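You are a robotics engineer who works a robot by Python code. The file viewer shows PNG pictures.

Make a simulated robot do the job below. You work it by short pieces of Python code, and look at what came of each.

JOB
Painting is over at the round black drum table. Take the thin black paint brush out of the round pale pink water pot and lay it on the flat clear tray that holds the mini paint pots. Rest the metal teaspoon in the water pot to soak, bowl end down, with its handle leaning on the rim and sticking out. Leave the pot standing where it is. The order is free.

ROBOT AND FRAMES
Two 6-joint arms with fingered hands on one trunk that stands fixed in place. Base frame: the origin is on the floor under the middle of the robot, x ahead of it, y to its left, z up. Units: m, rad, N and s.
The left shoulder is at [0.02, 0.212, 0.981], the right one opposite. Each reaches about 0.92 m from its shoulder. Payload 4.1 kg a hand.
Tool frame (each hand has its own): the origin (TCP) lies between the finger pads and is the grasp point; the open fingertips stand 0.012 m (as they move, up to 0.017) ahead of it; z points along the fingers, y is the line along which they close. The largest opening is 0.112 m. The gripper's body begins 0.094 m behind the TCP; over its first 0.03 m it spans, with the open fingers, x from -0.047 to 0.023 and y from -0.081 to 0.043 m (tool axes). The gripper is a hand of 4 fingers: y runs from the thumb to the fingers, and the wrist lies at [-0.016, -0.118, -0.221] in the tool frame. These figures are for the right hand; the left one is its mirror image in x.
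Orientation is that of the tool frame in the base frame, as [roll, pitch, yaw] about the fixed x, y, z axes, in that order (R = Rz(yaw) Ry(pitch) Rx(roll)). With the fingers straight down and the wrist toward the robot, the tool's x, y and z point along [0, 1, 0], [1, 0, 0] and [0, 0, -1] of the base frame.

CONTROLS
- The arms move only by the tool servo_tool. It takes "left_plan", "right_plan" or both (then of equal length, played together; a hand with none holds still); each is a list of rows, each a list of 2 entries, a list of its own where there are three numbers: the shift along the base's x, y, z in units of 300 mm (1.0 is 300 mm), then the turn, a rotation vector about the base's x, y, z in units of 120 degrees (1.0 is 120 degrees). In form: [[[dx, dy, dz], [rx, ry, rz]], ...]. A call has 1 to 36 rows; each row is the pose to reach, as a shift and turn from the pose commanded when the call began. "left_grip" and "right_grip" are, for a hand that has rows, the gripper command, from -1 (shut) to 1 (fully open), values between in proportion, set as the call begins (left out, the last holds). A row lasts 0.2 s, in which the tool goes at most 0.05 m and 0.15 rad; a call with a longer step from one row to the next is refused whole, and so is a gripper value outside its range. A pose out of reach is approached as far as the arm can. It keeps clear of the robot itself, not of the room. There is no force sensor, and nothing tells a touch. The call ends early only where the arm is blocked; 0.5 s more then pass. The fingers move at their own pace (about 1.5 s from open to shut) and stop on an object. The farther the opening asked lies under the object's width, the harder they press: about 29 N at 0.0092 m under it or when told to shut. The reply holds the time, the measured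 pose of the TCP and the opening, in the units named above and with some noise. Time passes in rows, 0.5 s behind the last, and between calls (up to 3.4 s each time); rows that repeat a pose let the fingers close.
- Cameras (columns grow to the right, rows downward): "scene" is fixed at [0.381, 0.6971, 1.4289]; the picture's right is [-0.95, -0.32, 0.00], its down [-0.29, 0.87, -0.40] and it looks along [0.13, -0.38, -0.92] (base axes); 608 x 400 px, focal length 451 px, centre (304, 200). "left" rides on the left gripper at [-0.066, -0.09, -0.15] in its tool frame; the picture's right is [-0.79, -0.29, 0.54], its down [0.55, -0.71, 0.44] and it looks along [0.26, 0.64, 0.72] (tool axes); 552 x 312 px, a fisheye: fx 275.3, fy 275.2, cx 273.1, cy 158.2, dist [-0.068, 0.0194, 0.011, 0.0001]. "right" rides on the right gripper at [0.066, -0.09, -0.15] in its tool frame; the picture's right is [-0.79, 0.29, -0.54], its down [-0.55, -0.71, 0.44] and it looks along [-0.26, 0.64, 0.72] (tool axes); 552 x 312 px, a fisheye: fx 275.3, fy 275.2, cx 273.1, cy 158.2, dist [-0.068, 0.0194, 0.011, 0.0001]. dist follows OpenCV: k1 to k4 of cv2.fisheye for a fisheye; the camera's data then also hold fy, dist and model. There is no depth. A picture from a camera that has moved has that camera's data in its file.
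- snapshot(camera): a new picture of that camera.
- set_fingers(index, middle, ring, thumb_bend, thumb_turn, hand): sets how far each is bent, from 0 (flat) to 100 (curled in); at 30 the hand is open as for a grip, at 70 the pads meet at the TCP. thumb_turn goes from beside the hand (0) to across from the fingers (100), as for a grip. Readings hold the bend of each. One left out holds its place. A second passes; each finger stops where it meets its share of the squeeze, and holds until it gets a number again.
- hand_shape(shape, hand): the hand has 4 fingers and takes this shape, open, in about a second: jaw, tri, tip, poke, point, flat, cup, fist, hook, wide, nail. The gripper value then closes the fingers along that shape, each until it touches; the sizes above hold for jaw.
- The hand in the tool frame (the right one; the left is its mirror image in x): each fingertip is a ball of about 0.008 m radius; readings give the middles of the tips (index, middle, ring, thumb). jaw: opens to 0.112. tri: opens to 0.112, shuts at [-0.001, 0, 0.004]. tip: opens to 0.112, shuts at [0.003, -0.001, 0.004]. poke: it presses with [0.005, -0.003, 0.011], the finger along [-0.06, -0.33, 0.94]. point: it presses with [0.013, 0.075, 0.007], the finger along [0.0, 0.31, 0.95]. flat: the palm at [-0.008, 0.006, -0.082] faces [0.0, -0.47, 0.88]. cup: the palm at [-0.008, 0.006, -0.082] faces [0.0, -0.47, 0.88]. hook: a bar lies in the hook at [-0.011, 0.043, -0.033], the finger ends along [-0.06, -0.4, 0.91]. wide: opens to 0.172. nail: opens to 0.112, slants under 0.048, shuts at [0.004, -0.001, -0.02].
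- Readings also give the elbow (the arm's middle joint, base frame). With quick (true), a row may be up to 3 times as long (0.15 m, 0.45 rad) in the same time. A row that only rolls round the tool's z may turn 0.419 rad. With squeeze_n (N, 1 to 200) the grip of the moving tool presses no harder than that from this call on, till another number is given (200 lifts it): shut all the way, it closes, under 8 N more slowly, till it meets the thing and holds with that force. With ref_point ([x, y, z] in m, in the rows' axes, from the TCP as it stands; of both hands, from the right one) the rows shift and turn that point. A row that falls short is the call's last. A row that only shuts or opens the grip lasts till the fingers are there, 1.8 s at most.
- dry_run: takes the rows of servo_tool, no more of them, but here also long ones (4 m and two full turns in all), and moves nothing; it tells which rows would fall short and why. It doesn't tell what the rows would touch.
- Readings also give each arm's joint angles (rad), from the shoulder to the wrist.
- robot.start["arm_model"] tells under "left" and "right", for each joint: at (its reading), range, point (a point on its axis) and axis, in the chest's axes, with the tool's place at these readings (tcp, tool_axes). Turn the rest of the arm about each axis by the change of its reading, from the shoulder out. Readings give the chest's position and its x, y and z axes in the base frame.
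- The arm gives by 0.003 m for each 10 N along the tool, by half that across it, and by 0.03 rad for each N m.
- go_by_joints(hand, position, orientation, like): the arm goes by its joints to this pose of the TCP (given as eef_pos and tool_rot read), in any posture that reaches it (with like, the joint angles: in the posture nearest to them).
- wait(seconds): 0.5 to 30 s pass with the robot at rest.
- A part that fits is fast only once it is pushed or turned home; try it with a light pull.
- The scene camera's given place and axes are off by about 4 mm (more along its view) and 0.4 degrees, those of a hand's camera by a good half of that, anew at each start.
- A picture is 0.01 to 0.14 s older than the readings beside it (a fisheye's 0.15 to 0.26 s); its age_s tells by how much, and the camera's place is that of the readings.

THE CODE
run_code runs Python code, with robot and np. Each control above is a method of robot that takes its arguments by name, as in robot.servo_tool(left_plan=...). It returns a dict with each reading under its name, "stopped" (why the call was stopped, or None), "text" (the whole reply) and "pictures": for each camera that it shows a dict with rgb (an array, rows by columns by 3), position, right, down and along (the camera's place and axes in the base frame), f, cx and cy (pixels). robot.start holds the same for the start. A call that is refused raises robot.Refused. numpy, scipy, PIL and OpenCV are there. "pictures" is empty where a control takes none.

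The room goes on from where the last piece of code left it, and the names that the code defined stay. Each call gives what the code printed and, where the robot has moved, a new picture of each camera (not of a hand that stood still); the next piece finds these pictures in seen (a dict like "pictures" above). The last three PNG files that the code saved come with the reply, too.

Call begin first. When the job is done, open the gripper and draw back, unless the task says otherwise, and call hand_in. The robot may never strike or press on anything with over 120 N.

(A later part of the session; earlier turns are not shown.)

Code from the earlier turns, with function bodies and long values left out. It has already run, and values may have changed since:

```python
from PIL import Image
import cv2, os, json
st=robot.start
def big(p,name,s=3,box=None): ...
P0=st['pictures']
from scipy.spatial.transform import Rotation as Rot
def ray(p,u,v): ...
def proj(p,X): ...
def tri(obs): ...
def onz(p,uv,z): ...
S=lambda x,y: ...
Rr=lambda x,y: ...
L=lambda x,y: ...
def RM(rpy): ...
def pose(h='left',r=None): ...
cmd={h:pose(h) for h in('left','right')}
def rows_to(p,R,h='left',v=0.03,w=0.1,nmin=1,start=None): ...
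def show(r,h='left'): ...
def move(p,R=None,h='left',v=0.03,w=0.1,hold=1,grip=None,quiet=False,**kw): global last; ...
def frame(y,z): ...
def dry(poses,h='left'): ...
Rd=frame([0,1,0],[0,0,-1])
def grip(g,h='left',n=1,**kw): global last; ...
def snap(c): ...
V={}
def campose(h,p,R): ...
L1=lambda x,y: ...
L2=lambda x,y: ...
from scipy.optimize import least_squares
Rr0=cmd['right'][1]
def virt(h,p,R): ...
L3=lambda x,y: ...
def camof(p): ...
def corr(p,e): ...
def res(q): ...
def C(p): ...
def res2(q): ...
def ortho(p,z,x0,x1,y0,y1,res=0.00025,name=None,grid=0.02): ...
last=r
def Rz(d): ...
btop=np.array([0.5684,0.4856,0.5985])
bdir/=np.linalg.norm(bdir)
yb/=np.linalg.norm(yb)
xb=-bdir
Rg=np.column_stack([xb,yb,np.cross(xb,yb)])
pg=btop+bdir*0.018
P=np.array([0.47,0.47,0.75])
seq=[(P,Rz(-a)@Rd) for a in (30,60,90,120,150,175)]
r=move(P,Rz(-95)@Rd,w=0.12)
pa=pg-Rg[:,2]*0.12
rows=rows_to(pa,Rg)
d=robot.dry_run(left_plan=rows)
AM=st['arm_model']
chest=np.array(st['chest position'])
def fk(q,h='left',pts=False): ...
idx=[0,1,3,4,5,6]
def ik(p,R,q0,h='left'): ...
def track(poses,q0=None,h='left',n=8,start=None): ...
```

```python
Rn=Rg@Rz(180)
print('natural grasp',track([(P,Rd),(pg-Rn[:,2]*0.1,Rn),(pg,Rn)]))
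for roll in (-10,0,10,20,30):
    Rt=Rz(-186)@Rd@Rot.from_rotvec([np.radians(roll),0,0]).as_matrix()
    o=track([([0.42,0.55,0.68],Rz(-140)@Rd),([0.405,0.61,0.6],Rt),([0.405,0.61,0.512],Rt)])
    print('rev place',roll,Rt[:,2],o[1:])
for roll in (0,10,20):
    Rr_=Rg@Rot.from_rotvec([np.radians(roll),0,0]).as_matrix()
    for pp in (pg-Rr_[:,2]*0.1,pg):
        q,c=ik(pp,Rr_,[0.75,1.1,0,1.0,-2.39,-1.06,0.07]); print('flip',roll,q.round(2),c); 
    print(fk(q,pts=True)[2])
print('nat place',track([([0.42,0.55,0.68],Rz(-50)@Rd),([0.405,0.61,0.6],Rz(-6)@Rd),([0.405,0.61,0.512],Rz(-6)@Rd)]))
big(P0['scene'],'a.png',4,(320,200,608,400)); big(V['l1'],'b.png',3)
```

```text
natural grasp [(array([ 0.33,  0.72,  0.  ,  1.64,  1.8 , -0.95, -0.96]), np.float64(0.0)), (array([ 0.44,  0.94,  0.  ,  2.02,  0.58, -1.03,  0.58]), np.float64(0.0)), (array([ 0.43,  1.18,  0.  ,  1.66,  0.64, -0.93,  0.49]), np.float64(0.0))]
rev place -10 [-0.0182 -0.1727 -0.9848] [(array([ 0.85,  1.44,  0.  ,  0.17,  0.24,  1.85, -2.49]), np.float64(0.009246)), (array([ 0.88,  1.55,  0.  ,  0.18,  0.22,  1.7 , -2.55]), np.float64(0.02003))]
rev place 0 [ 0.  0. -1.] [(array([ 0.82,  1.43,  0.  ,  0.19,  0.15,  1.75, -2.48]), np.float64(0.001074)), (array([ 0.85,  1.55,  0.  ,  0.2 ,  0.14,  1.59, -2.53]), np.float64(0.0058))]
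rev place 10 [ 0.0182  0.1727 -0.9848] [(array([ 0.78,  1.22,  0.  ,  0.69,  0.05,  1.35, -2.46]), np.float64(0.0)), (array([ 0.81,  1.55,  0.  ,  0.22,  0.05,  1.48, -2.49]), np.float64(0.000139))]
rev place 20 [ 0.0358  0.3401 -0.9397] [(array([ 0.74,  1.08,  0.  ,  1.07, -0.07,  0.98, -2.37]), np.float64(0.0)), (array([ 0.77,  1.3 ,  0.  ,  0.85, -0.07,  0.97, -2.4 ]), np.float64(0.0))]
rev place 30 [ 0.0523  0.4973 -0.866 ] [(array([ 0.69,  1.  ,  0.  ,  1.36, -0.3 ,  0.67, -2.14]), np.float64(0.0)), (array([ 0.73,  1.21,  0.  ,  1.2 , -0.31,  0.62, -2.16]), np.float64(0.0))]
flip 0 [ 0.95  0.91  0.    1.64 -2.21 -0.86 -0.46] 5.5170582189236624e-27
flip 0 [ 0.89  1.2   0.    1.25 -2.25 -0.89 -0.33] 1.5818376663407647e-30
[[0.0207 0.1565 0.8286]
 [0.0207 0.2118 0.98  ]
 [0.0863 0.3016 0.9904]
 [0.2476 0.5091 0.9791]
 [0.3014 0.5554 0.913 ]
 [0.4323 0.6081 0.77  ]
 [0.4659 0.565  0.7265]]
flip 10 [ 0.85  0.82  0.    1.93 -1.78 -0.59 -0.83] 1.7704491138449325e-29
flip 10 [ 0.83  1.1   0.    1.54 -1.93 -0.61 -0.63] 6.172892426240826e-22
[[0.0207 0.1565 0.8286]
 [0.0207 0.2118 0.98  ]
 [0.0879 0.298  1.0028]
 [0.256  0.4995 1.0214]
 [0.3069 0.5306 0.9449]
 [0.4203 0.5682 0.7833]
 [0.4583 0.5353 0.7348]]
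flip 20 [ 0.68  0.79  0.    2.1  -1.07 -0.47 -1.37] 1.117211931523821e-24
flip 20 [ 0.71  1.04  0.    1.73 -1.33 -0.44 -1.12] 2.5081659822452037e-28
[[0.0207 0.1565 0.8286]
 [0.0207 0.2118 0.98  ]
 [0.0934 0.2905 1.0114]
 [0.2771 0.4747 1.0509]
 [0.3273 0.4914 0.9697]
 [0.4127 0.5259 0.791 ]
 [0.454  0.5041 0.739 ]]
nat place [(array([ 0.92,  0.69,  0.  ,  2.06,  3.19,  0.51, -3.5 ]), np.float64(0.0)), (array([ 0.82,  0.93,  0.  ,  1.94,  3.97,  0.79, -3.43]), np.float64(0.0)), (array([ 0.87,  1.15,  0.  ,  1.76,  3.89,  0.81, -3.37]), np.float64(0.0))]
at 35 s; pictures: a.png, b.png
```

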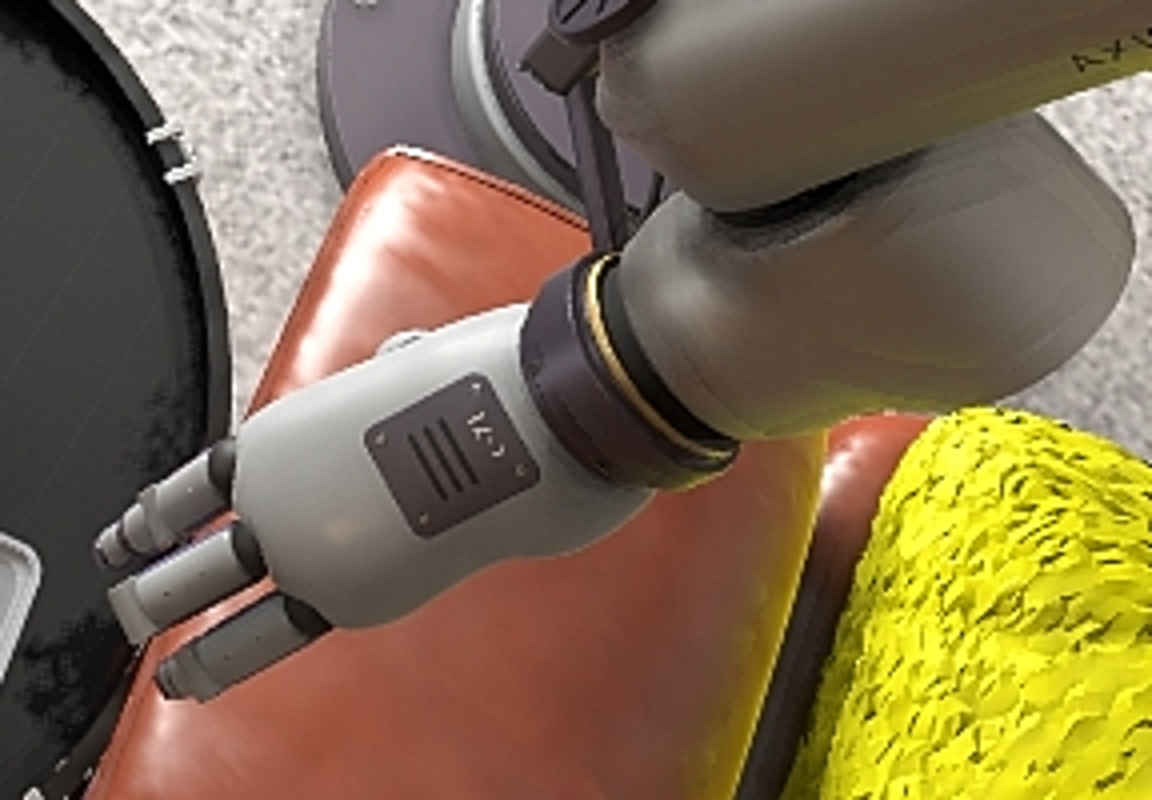

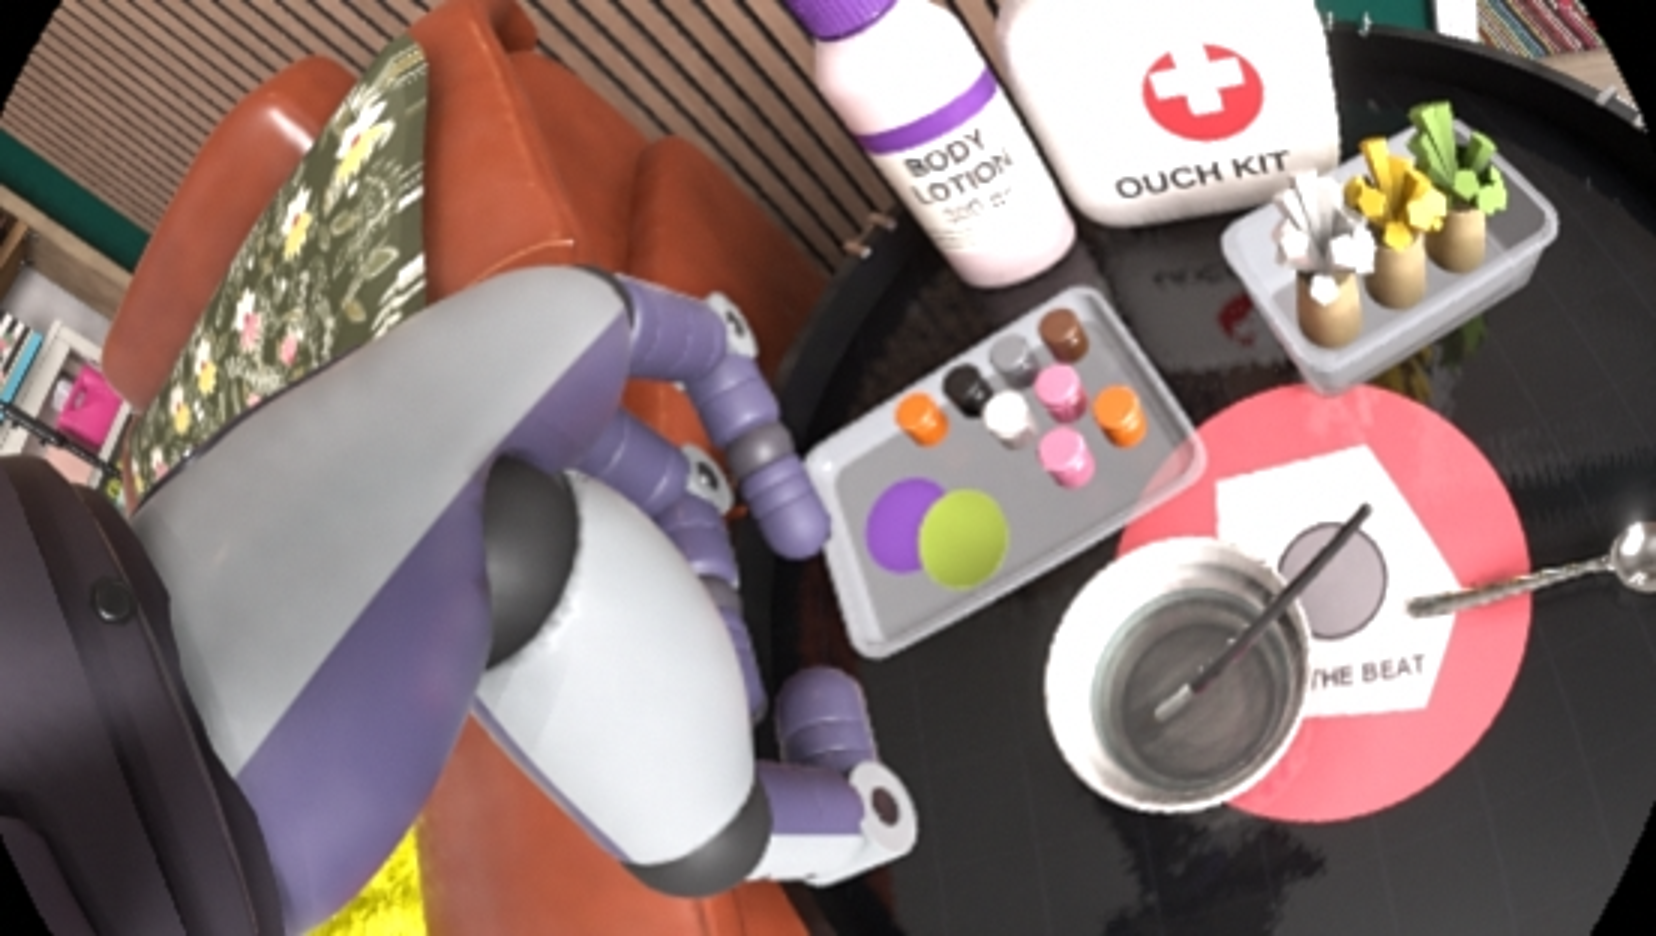

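```python
q0=np.array(last['left_joint angles'])
pA=np.array([0.47,0.48,0.76])
qA,c=ik(pA,Rg,[0.95,0.9,0,1.6,-2.2,-0.86,-0.4]); print(qA,c)
for s_ in np.linspace(0,1,9):
    p,R=fk(q0+(qA-q0)*s_); print(round(s_,2),p,R[:,2],'cam',campose('left',p,R))
Rpl=Rz(-8)@Rd
qB,c=ik([0.42,0.55,0.72],Rpl,[0.87,1.0,0,1.76,0.75,-0.8,-0.2]); print(qB,c)
qA2,c=ik([0.52,0.485,0.73],Rg,qA); print(qA2)
for s_ in np.linspace(0,1,9):
    p,R=fk(qA2+(qB-qA2)*s_); print(round(s_,2),p,'z',R[:,2],'bristle',p-R[:,0]*0.135)
print(track([([0.405,0.61,0.512],Rpl)],q0=qB))
```

```text
[ 0.9385  0.6723  0.      1.8085 -2.2587 -0.8999 -0.3846] 1.0421702835560453e-26
0.0 [0.472  0.4711 0.7495] [-0.0001  0.0018 -1.    ] cam [0.3768 0.4126 0.8994]
0.12 [0.4497 0.5519 0.7381] [-0.0415  0.2423 -0.9693] cam [0.3563 0.4658 0.8753]
0.25 [0.4509 0.6214 0.7469] [ 0.0037  0.4516 -0.8922] cam [0.3464 0.5176 0.862 ]
0.38 [0.472  0.6663 0.7668] [ 0.1256  0.594  -0.7946] cam [0.3467 0.5609 0.857 ]
0.5 [0.5035 0.6785 0.7872] [ 0.2985  0.6433 -0.7051] cam [0.3537 0.5904 0.8561]
0.62 [0.5318 0.6571 0.7993] [ 0.4826  0.5879 -0.6493] cam [0.3617 0.6034 0.8553]
0.75 [0.5426 0.6081 0.798 ] [ 0.6287  0.4357 -0.6441] cam [0.3636 0.6013 0.8516]
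0.88 [0.5239 0.5437 0.7833] [ 0.6884  0.2167 -0.6922] cam [0.3532 0.5892 0.8444]
1.0 [0.47 0.48 0.76] [ 0.6267 -0.0197 -0.779 ] cam [0.3274 0.5745 0.8355]
[ 0.5443  0.6775  0.      1.7353  1.553  -0.7341 -0.9755] 8.490060466482141e-25
[ 0.8813  0.8162  0.      1.6079 -2.2672 -0.9081 -0.2995]
0.0 [0.52  0.485 0.73 ] z [ 0.6267 -0.0197 -0.779 ] bristle [0.4149 0.4883 0.6453]
0.12 [0.5833 0.5271 0.7795] z [ 0.7236  0.118  -0.6801] bristle [0.4992 0.485  0.6827]
0.25 [0.6138 0.5865 0.8171] z [ 0.7295  0.2937 -0.6177] bristle [0.5634 0.5075 0.72  ]
0.38 [0.6106 0.6469 0.8352] z [ 0.6458  0.4571 -0.6116] bristle [0.6011 0.5441 0.7482]
0.5 [0.5796 0.6917 0.8312] z [ 0.495   0.5597 -0.6646] bristle [0.6124 0.5805 0.7619]
0.62 [0.532  0.7077 0.8083] z [ 0.3146  0.5662 -0.7618] bristle [0.6032 0.6035 0.7603]
0.75 [0.4812 0.6877 0.7747] z [ 0.148   0.4633 -0.8737] bristle [0.5834 0.6038 0.7475]
0.88 [0.4405 0.6325 0.7416] z [ 0.0342  0.263  -0.9642] bristle [0.5638 0.5784 0.7312]
1.0 [0.42 0.55 0.72] z [ 0. -0. -1.] bristle [0.5537 0.5312 0.72  ]
[(array([ 0.74,  1.17,  0.  ,  1.37,  1.21, -0.64, -0.73]), np.float64(0.0))]
at 35 s; pictures: none, as the robot has not moved
```

```python
print('bottle top',tri([(C(P0['left']),(262,52)),(C(V['l3']),(253,15)),(C(V['l2']),(206,11))]))
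r=move([0.46,0.45,0.81],None)
pA=np.array([0.47,0.48,0.80]); qA,c=ik(pA,Rg,qA)
r=robot.go_by_joints(hand='left',position=pA.tolist(),orientation=Rot.from_matrix(Rg).as_euler('xyz').tolist(),like=qA.tolist()); last=r
print(r['text']); cmd['left']=(pA,Rg)
```

```text
bottle top (array([0.546 , 0.7613, 0.709 ]), [0.0015, 0.0031, 0.0019])
t 36.4 stop None pos [0.4611, 0.4511, 0.8105] rot [3.14, -0.002, 1.487] w 0.0263
  err [0.0011 0.0011 0.0005] 0.0043
t: 40.5
left_eef_pos: [0.4693, 0.479, 0.8002]
left_tool_rot: [3.134, -0.684, -0.025]
left_grip_width: 0.0263
left_shape: tri
left_bend: [59.0, 60.0, 94.0, 61.0, 100.0]
left_fingertips: [[-0.0086, 0.021, 0.0054], [0.011, 0.022, 0.004], [0.0275, -0.022, -0.0453], [-0.0004, -0.0218, 0.0022]]
left_joint angles: [0.927, 0.595, 0.0, 1.812, -2.288, -0.944, -0.314]
left_elbow: [0.1622, 0.4886, 1.183]
right_eef_pos: [0.5665, 0.1614, 0.8085]
right_tool_rot: [-3.14, 0.001, 2.333]
right_grip_width: 0.0
right_shape: fist
right_bend: [99.0, 100.0, 100.0, 85.0, 81.0]
right_fingertips: [[0.0059, -0.0214, -0.0495], [-0.0103, -0.0234, -0.05], [-0.0271, -0.0285, -0.057], [0.0249, 0.0189, -0.0218]]
right_joint angles: [-0.538, 1.035, 0.0, 1.656, -1.567, 0.122, 1.232]
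right_elbow: [0.3121, -0.104, 1.1854]
chest position: [0.0007, -0.0001, 0.98]
chest axes: [[1.0, 0.0, 0.0], [0.0, 1.0, 0.0], [0.0, 0.0, 1.0]]
at 41 s; pictures: scene, left
```

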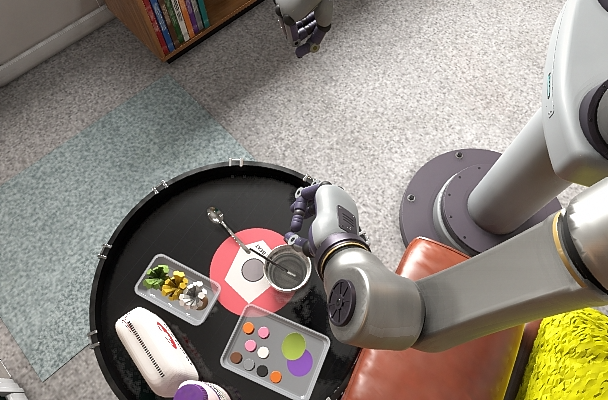

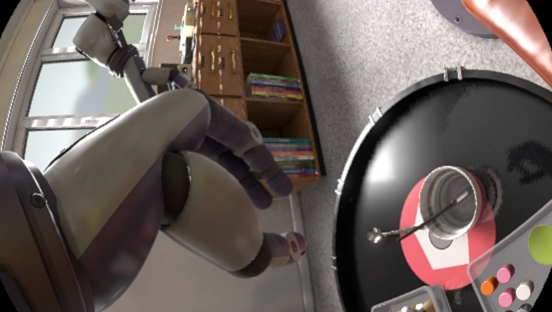

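```python
r=robot.hand_shape(shape='jaw',hand='right'); last=r
for pos,yaw in (([0.53,0.15,0.69],35),([0.54,0.16,0.70],20),([0.54,0.16,0.72],25)):
    Rq=Rz(yaw)@Rr0
    print(track([(pos,Rq)],h='right'))
    d=robot.dry_run(right_plan=rows_to(pos,Rq,'right')); print(d['text'].split('\n')[0])
pg=btop+bdir*0.018
pre=pg-Rg[:,2]*0.06
r=move(pre+[0,0,0.04],Rg)
r=move(pre,Rg,hold=3)
V['l4']=snap('left')
def mark(p,pts,name,s=5,box=(0,0,552,312),lines=()):
    im=Image.fromarray(p['rgb']).crop(box); im=np.array(im.resize((int(im.width*s),int(im.height*s)),Image.BICUBIC))
    for X in pts:
        u=(proj(p,X)-box[:2])*s; cv2.circle(im,(int(u[0]),int(u[1])),5,(0,255,0),1)
    for X in lines:
        u=((proj(p,X)-box[:2])*s).astype(np.int32); cv2.polylines(im,[u],False,(0,255,255),1)
    Image.fromarray(im).save(name)
potc=np.array([0.492,0.4885,0.564]); th=np.linspace(0,2*np.pi,60)
rimpts=potc+0.0474*np.c_[np.cos(th),np.sin(th),0*th]
pl,Rl=pose()
mark(C(V['l4']),[btop+bdir*t for t in(0,0.018,0.04,0.118,0.15)]+[pl+Rl@np.array(t) for t in last['left_fingertips']],'a.png',5,(230,90,500,312),[rimpts])
```

```text
[(array([-0.33,  1.24,  0.  ,  1.57, -2.05, -0.26,  1.03]), np.float64(0.0))]
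right hand would fall short: row 4 (row 4: the arm can't take that pose from this posture; short by 0.019 m and 0.087 rad; another posture of the arm reaches the last pose)
[(array([-0.5 ,  1.21,  0.  ,  1.63, -0.99, -0.09,  0.34]), np.float64(0.0))]
right hand would fall short: row 3, 4 (row 3: the arm can't take that pose from this posture; short by 0.027 m and 0.087 rad; another posture of the arm reaches the last pose)
[(array([-0.42,  1.18,  0.  ,  1.63, -1.72, -0.14,  0.92]), np.float64(0.0))]
right hand would fall short: row 4 (row 4: the arm can't take that pose from this posture; short by 0.019 m and 0.087 rad; another posture of the arm reaches the last pose)
t 44.0 stop None pos [0.518, 0.4869, 0.6741] rot [3.139, -0.68, -0.032] w 0.0263
  err [ 0.0012 -0.0003  0.0002] 0.0037
t 45.1 stop None pos [0.518, 0.4867, 0.6332] rot [3.141, -0.681, -0.028] w 0.0263
  err [ 0.0012 -0.0005 -0.0007] 0.0045
at 45 s; pictures: scene, right, left, a.png
```

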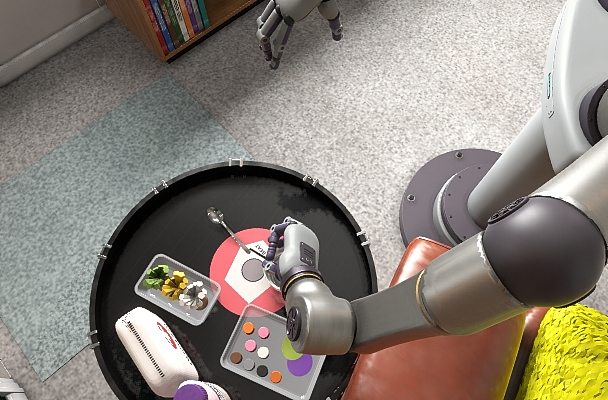

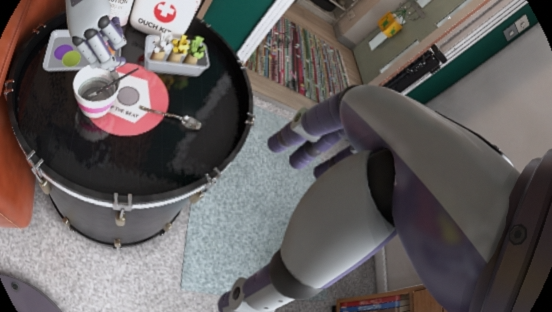

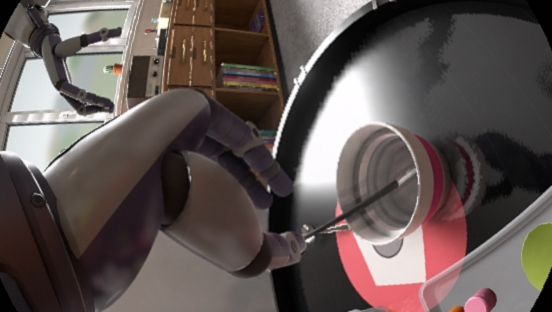

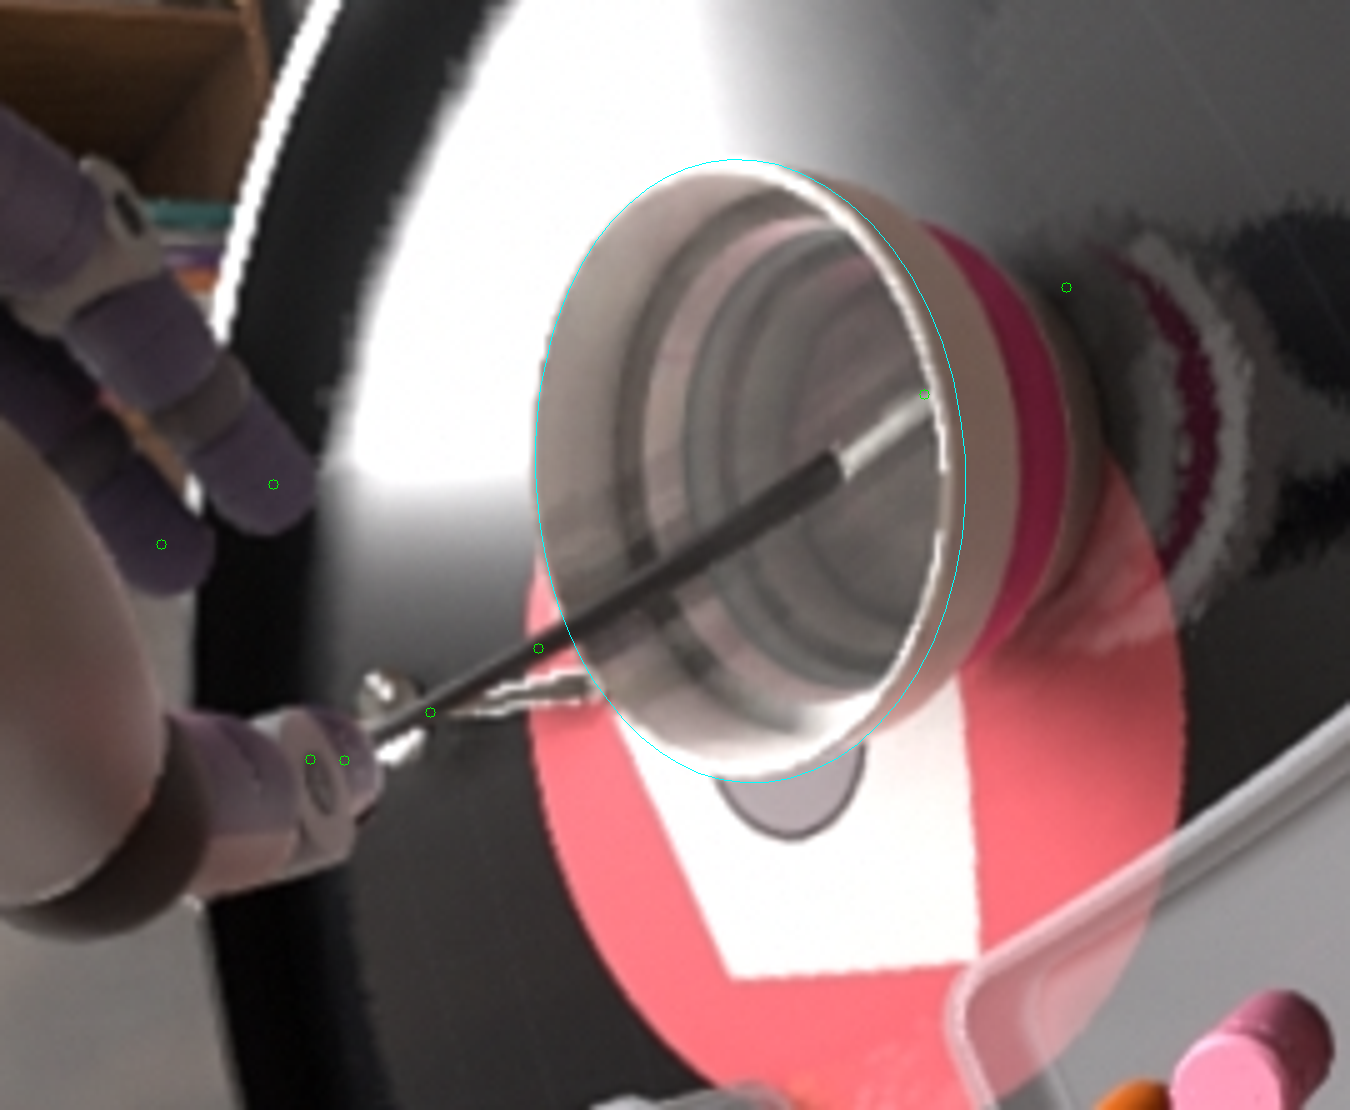

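```python
Rq=Rz(35)@Rr0; pr=np.array([0.53,0.15,0.69])
r=robot.go_by_joints(hand='right',position=pr.tolist(),orientation=Rot.from_matrix(Rq).as_euler('xyz').tolist(),like=[-0.33,1.24,0,1.57,-2.05,-0.26,1.03]); last=r
cmd['right']=(pr,Rq); show(r,'right'); print(r['right_joint angles'])
def snap(c):
    p=robot.snapshot(camera=c)['pictures'][c]; p['_h']=c; return p
tgt=pg-Rg[:,2]*0.002+Rg[:,1]*0.0005-np.array([0.001,0,0])
r=move(tgt,Rg,v=0.012,hold=3)
V['l5']=snap('left'); V['r5']=snap('right')
pl,Rl=pose()
tp=[pl+Rl@np.array(t) for t in last['left_fingertips']]
print('brush in tool',Rl.T@(btop-pl),Rl.T@(btop+bdir*0.1-pl))
mark(C(V['l5']),[btop+bdir*t for t in(0,0.018,0.04,0.118,0.15)]+tp,'a.png',5,(200,70,470,312))
mark(C(V['r5']),[btop+bdir*t for t in(0,0.018,0.04,0.118,0.15)]+tp,'b.png',8,(180,0,340,130))
```

```text
t 48.5 stop None pos [0.5294, 0.1512, 0.6895] rot [3.141, 0.002, 2.945] w 0.1045
[-0.333, 1.237, 0.0, 1.574, -2.047, -0.258, 1.019]
t 50.2 stop None pos [0.5524, 0.4852, 0.5885] rot [3.141, -0.681, -0.03] w 0.0263
  err [ 0.0003 -0.0004 -0.0003] 0.0034
brush in tool [ 0.0187 -0.0009  0.0023] [-0.0813 -0.001   0.002 ]
at 50 s; pictures: scene, right, left, a.png, b.png
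```

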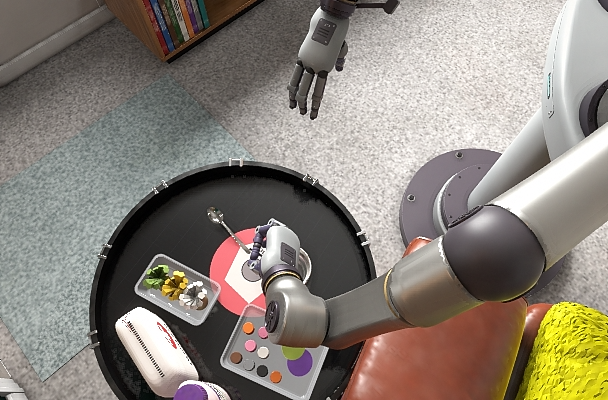

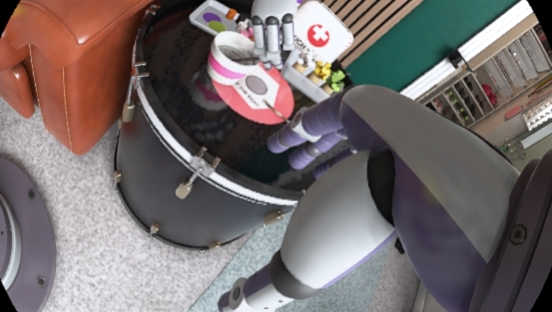

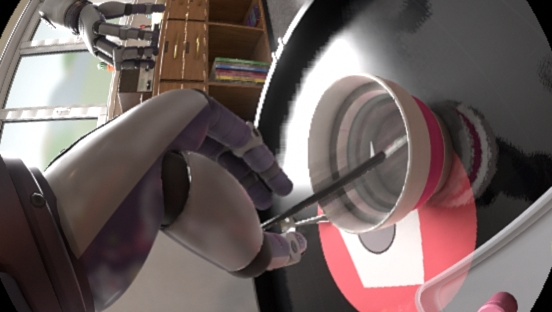

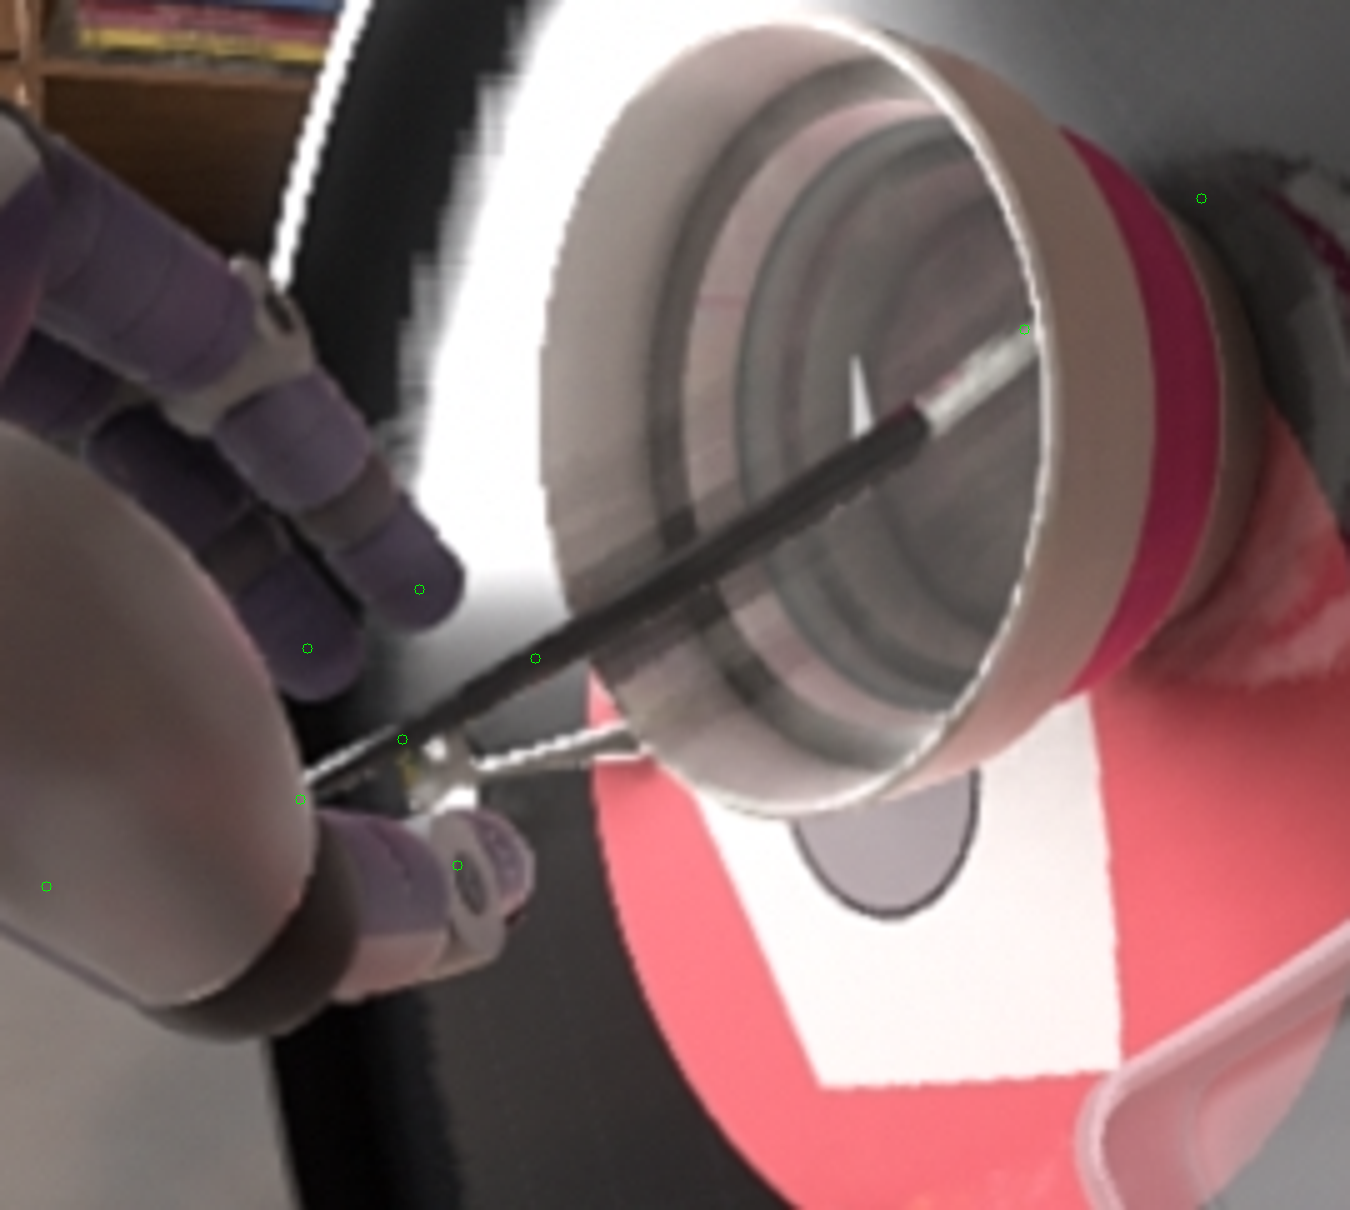

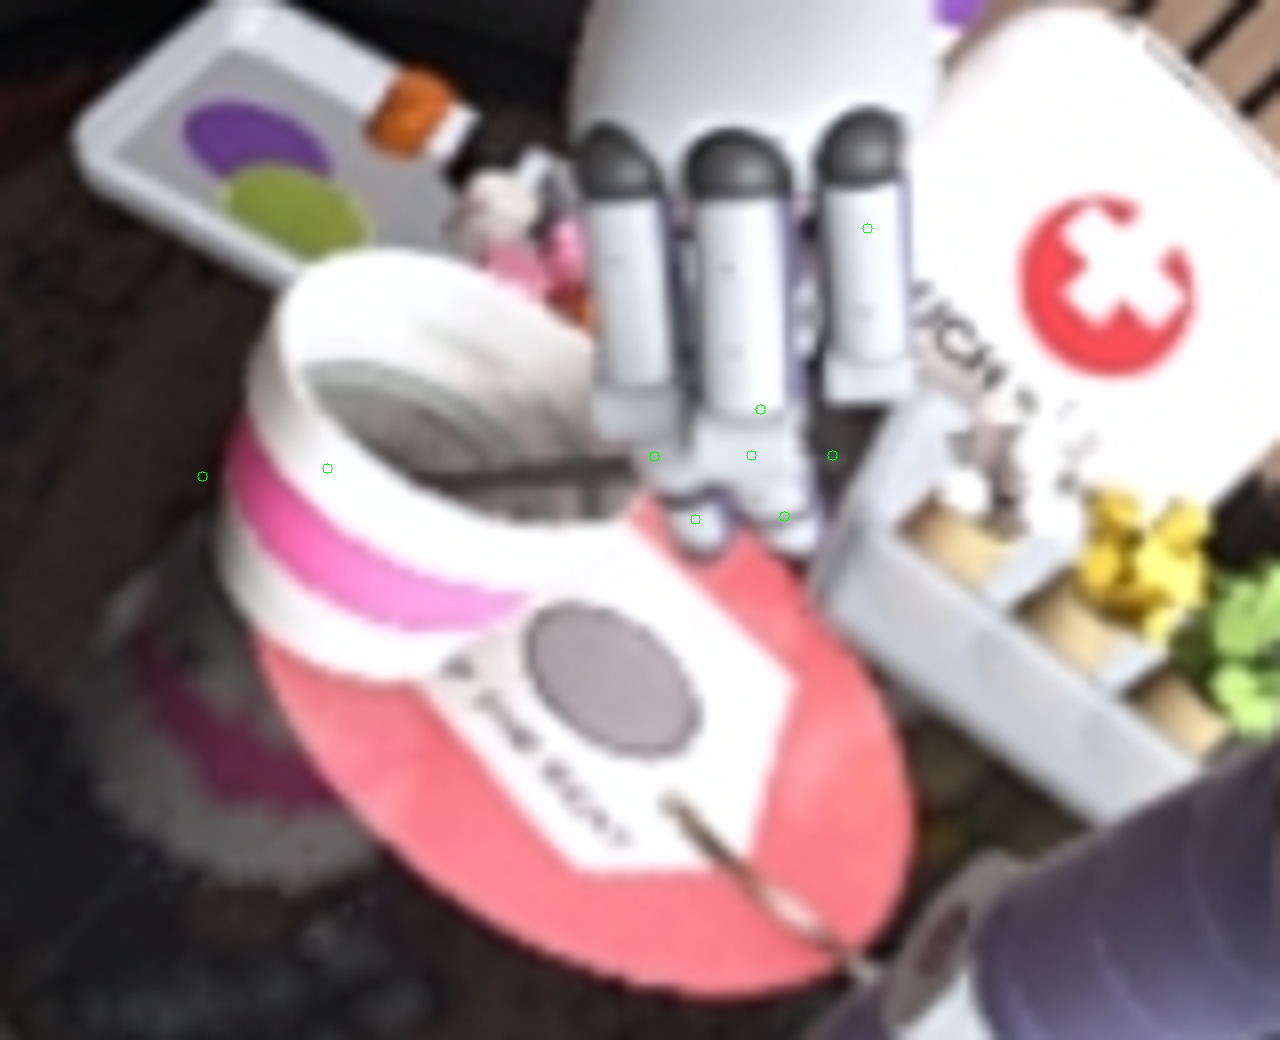

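```python
r=grip(-0.8)
r=grip(-1,squeeze_n=7,n=8)
V['l6']=snap('left'); V['r6']=snap('right')
pl,Rl=pose(); show(last)
tp=[pl+Rl@np.array(t) for t in last['left_fingertips']]
mark(C(V['l6']),[btop+bdir*t for t in(0,0.018,0.04,0.118)]+tp,'a.png',5,(200,70,470,312))
mark(C(V['r6']),[btop+bdir*t for t in(0,0.018,0.04,0.118)]+tp,'b.png',8,(180,0,340,130))
```

```text
-0.8 w 0.0128 [69.0, 67.0, 96.0, 65.0, 100.0] [[-0.0066, 0.0107, 0.0042], [0.0114, 0.0125, 0.0035], [0.0273, -0.0235, -0.0494], [-0.0016, -0.0096, 0.002]]
-1 w 0.0101 [69.0, 69.0, 100.0, 66.0, 100.0] [[-0.0066, 0.0107, 0.0042], [0.011, 0.0115, 0.0035], [0.0265, -0.0242, -0.0626], [-0.0006, -0.0091, 0.0016]]
t 55.6 stop None pos [0.5523, 0.4853, 0.5886] rot [3.14, -0.68, -0.03] w 0.0101
at 56 s; pictures: scene, left, a.png, b.png
```

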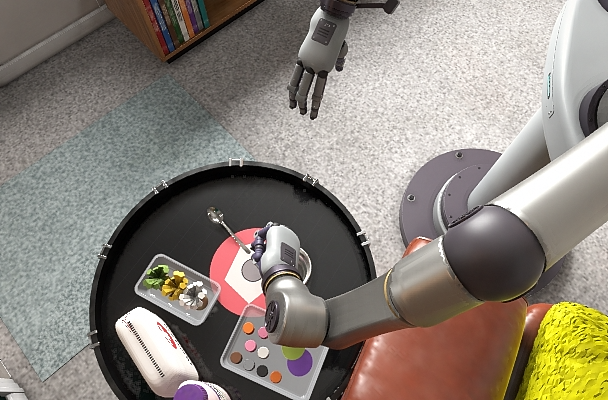

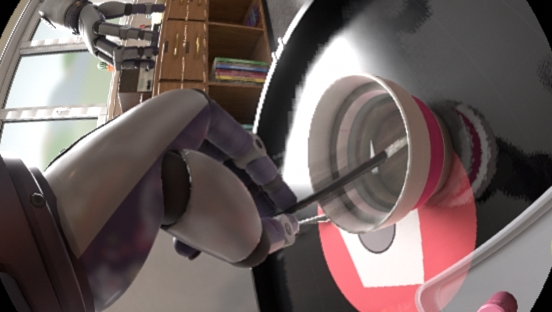

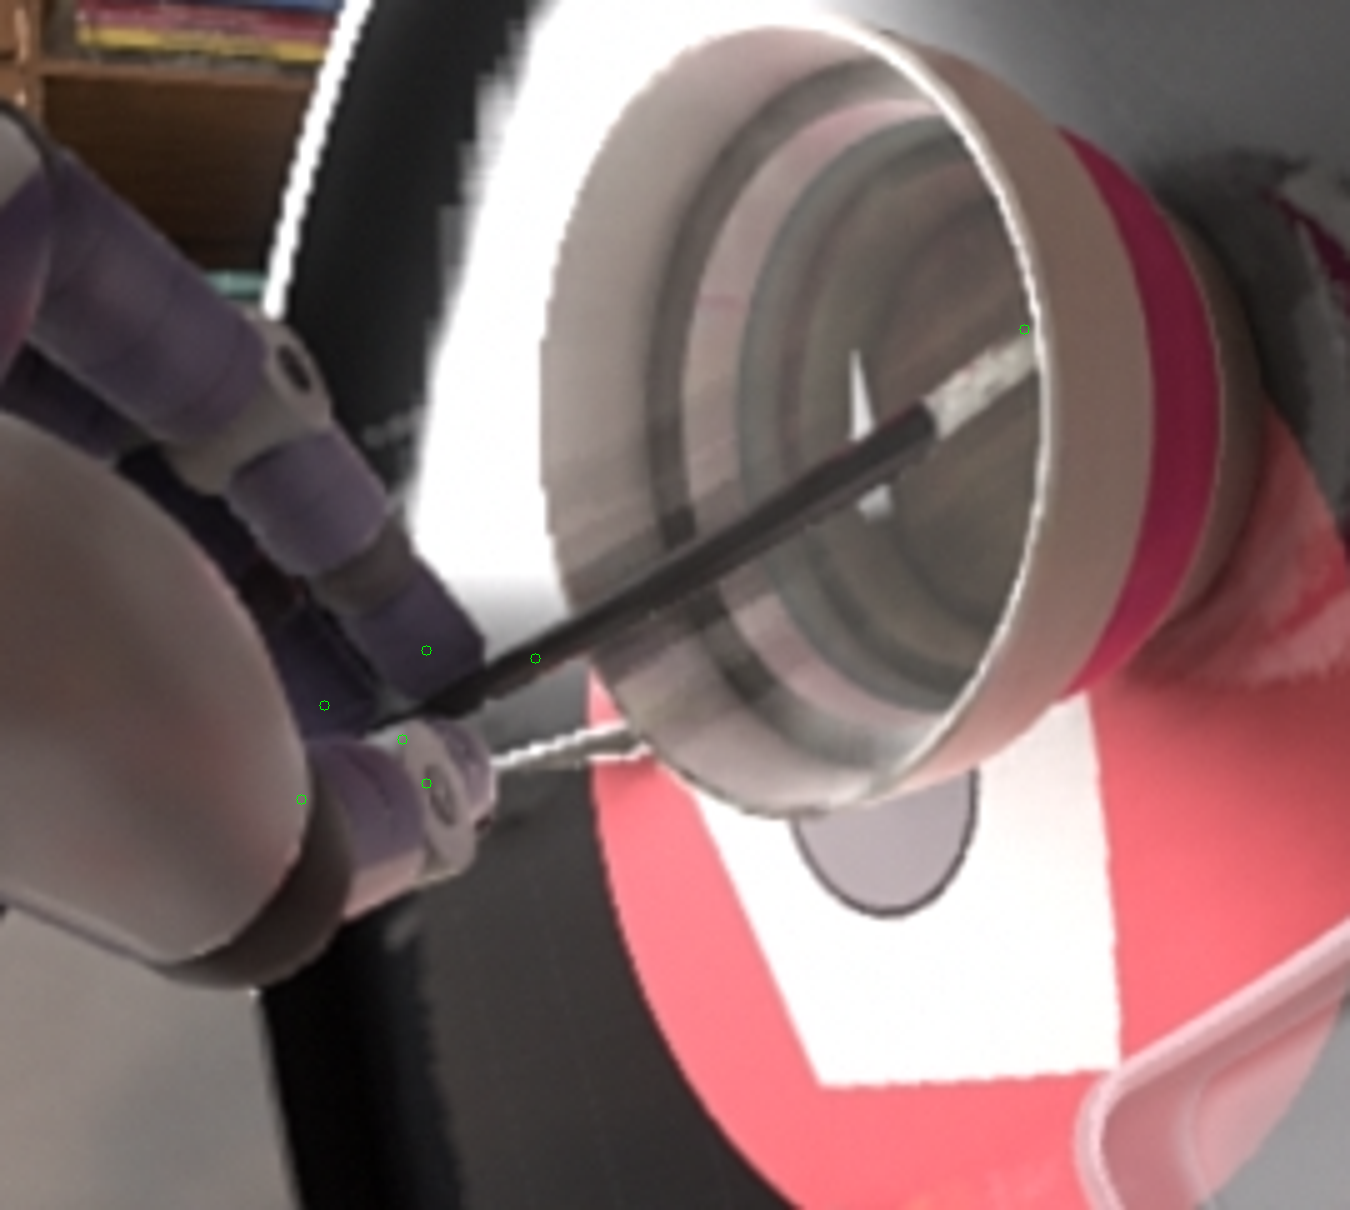

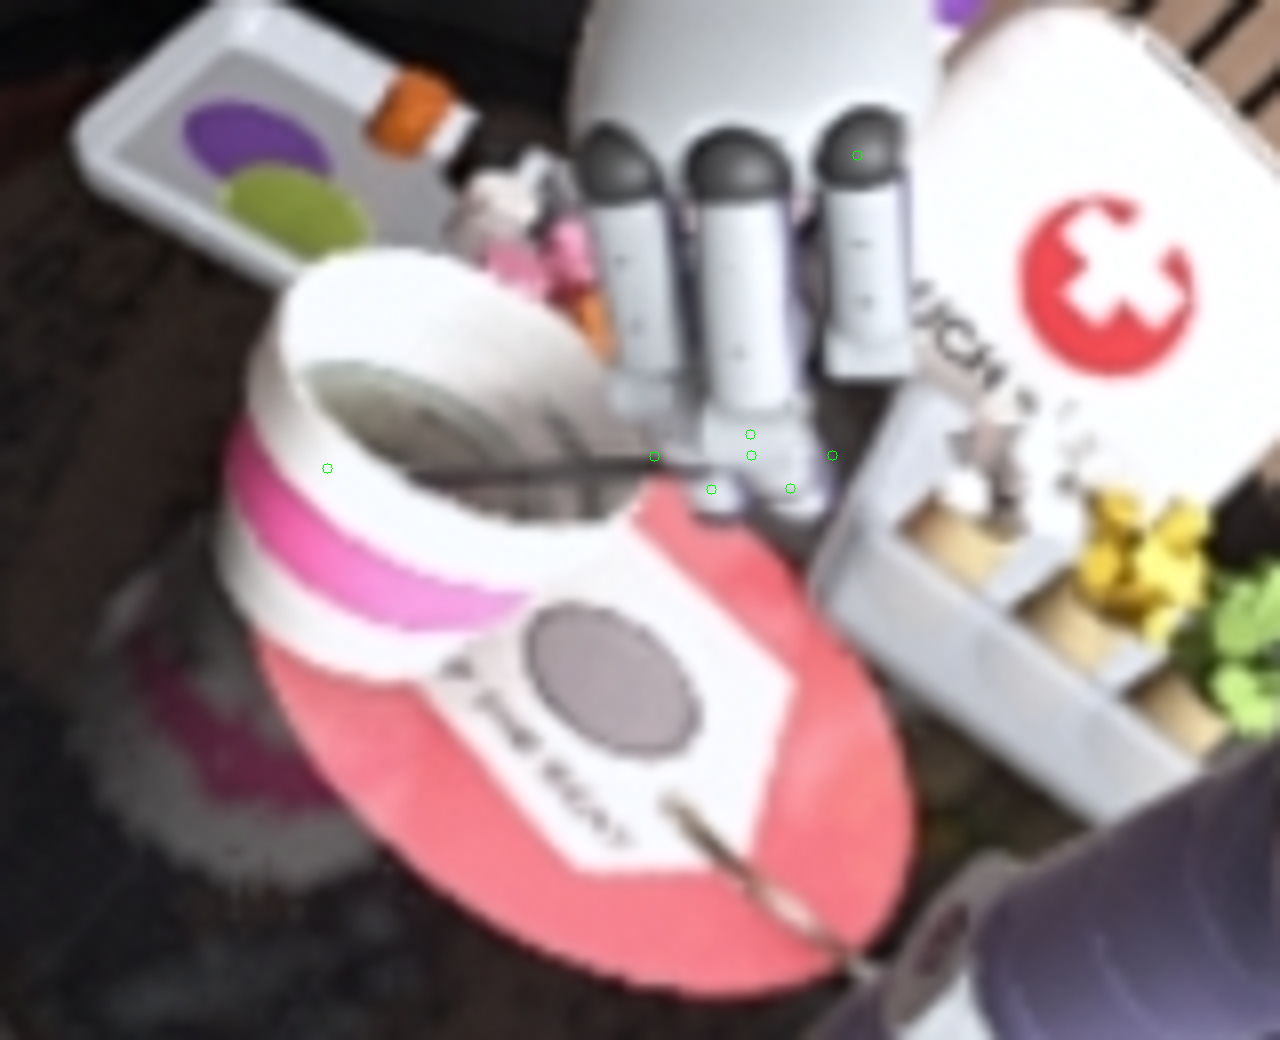

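```python
p=cmd['left'][0]
r=move(p+[0.008,0,0.015],Rg,v=0.006,hold=0)
r=move(p+[0.025,0,0.10],Rg,v=0.012,hold=3)
V['l7']=snap('left'); V['r7']=snap('right'); V['s7']=snap('scene')
pl,Rl=pose(); T7=(pl,Rl); print(last['left_fingertips'])
bp=[pl+Rl@np.array([x,0.001,0.002]) for x in(0.018,0,-0.05,-0.1,-0.11,-0.12,-0.13)]
mark(C(V['l7']),bp,'a.png',5,(200,70,470,312))
mark(C(V['r7']),bp,'b.png',8,(180,0,340,130))
```

```text
t 58.8 stop None pos [0.5597, 0.4865, 0.6031] rot [3.14, -0.68, -0.03] w 0.0073
  err [-0.0004  0.0009 -0.0007] 0.0026
t 61.1 stop None pos [0.576, 0.4834, 0.6891] rot [3.14, -0.68, -0.03] w 0.0071
  err [-0.0011 -0.0022  0.0003] 0.0026
[[-0.0068, 0.0091, 0.0042], [0.0112, 0.0089, 0.0029], [0.0265, -0.0242, -0.0626], [-0.0006, -0.0091, 0.0016]]
at 61 s; pictures: scene, left, a.png, b.png
```

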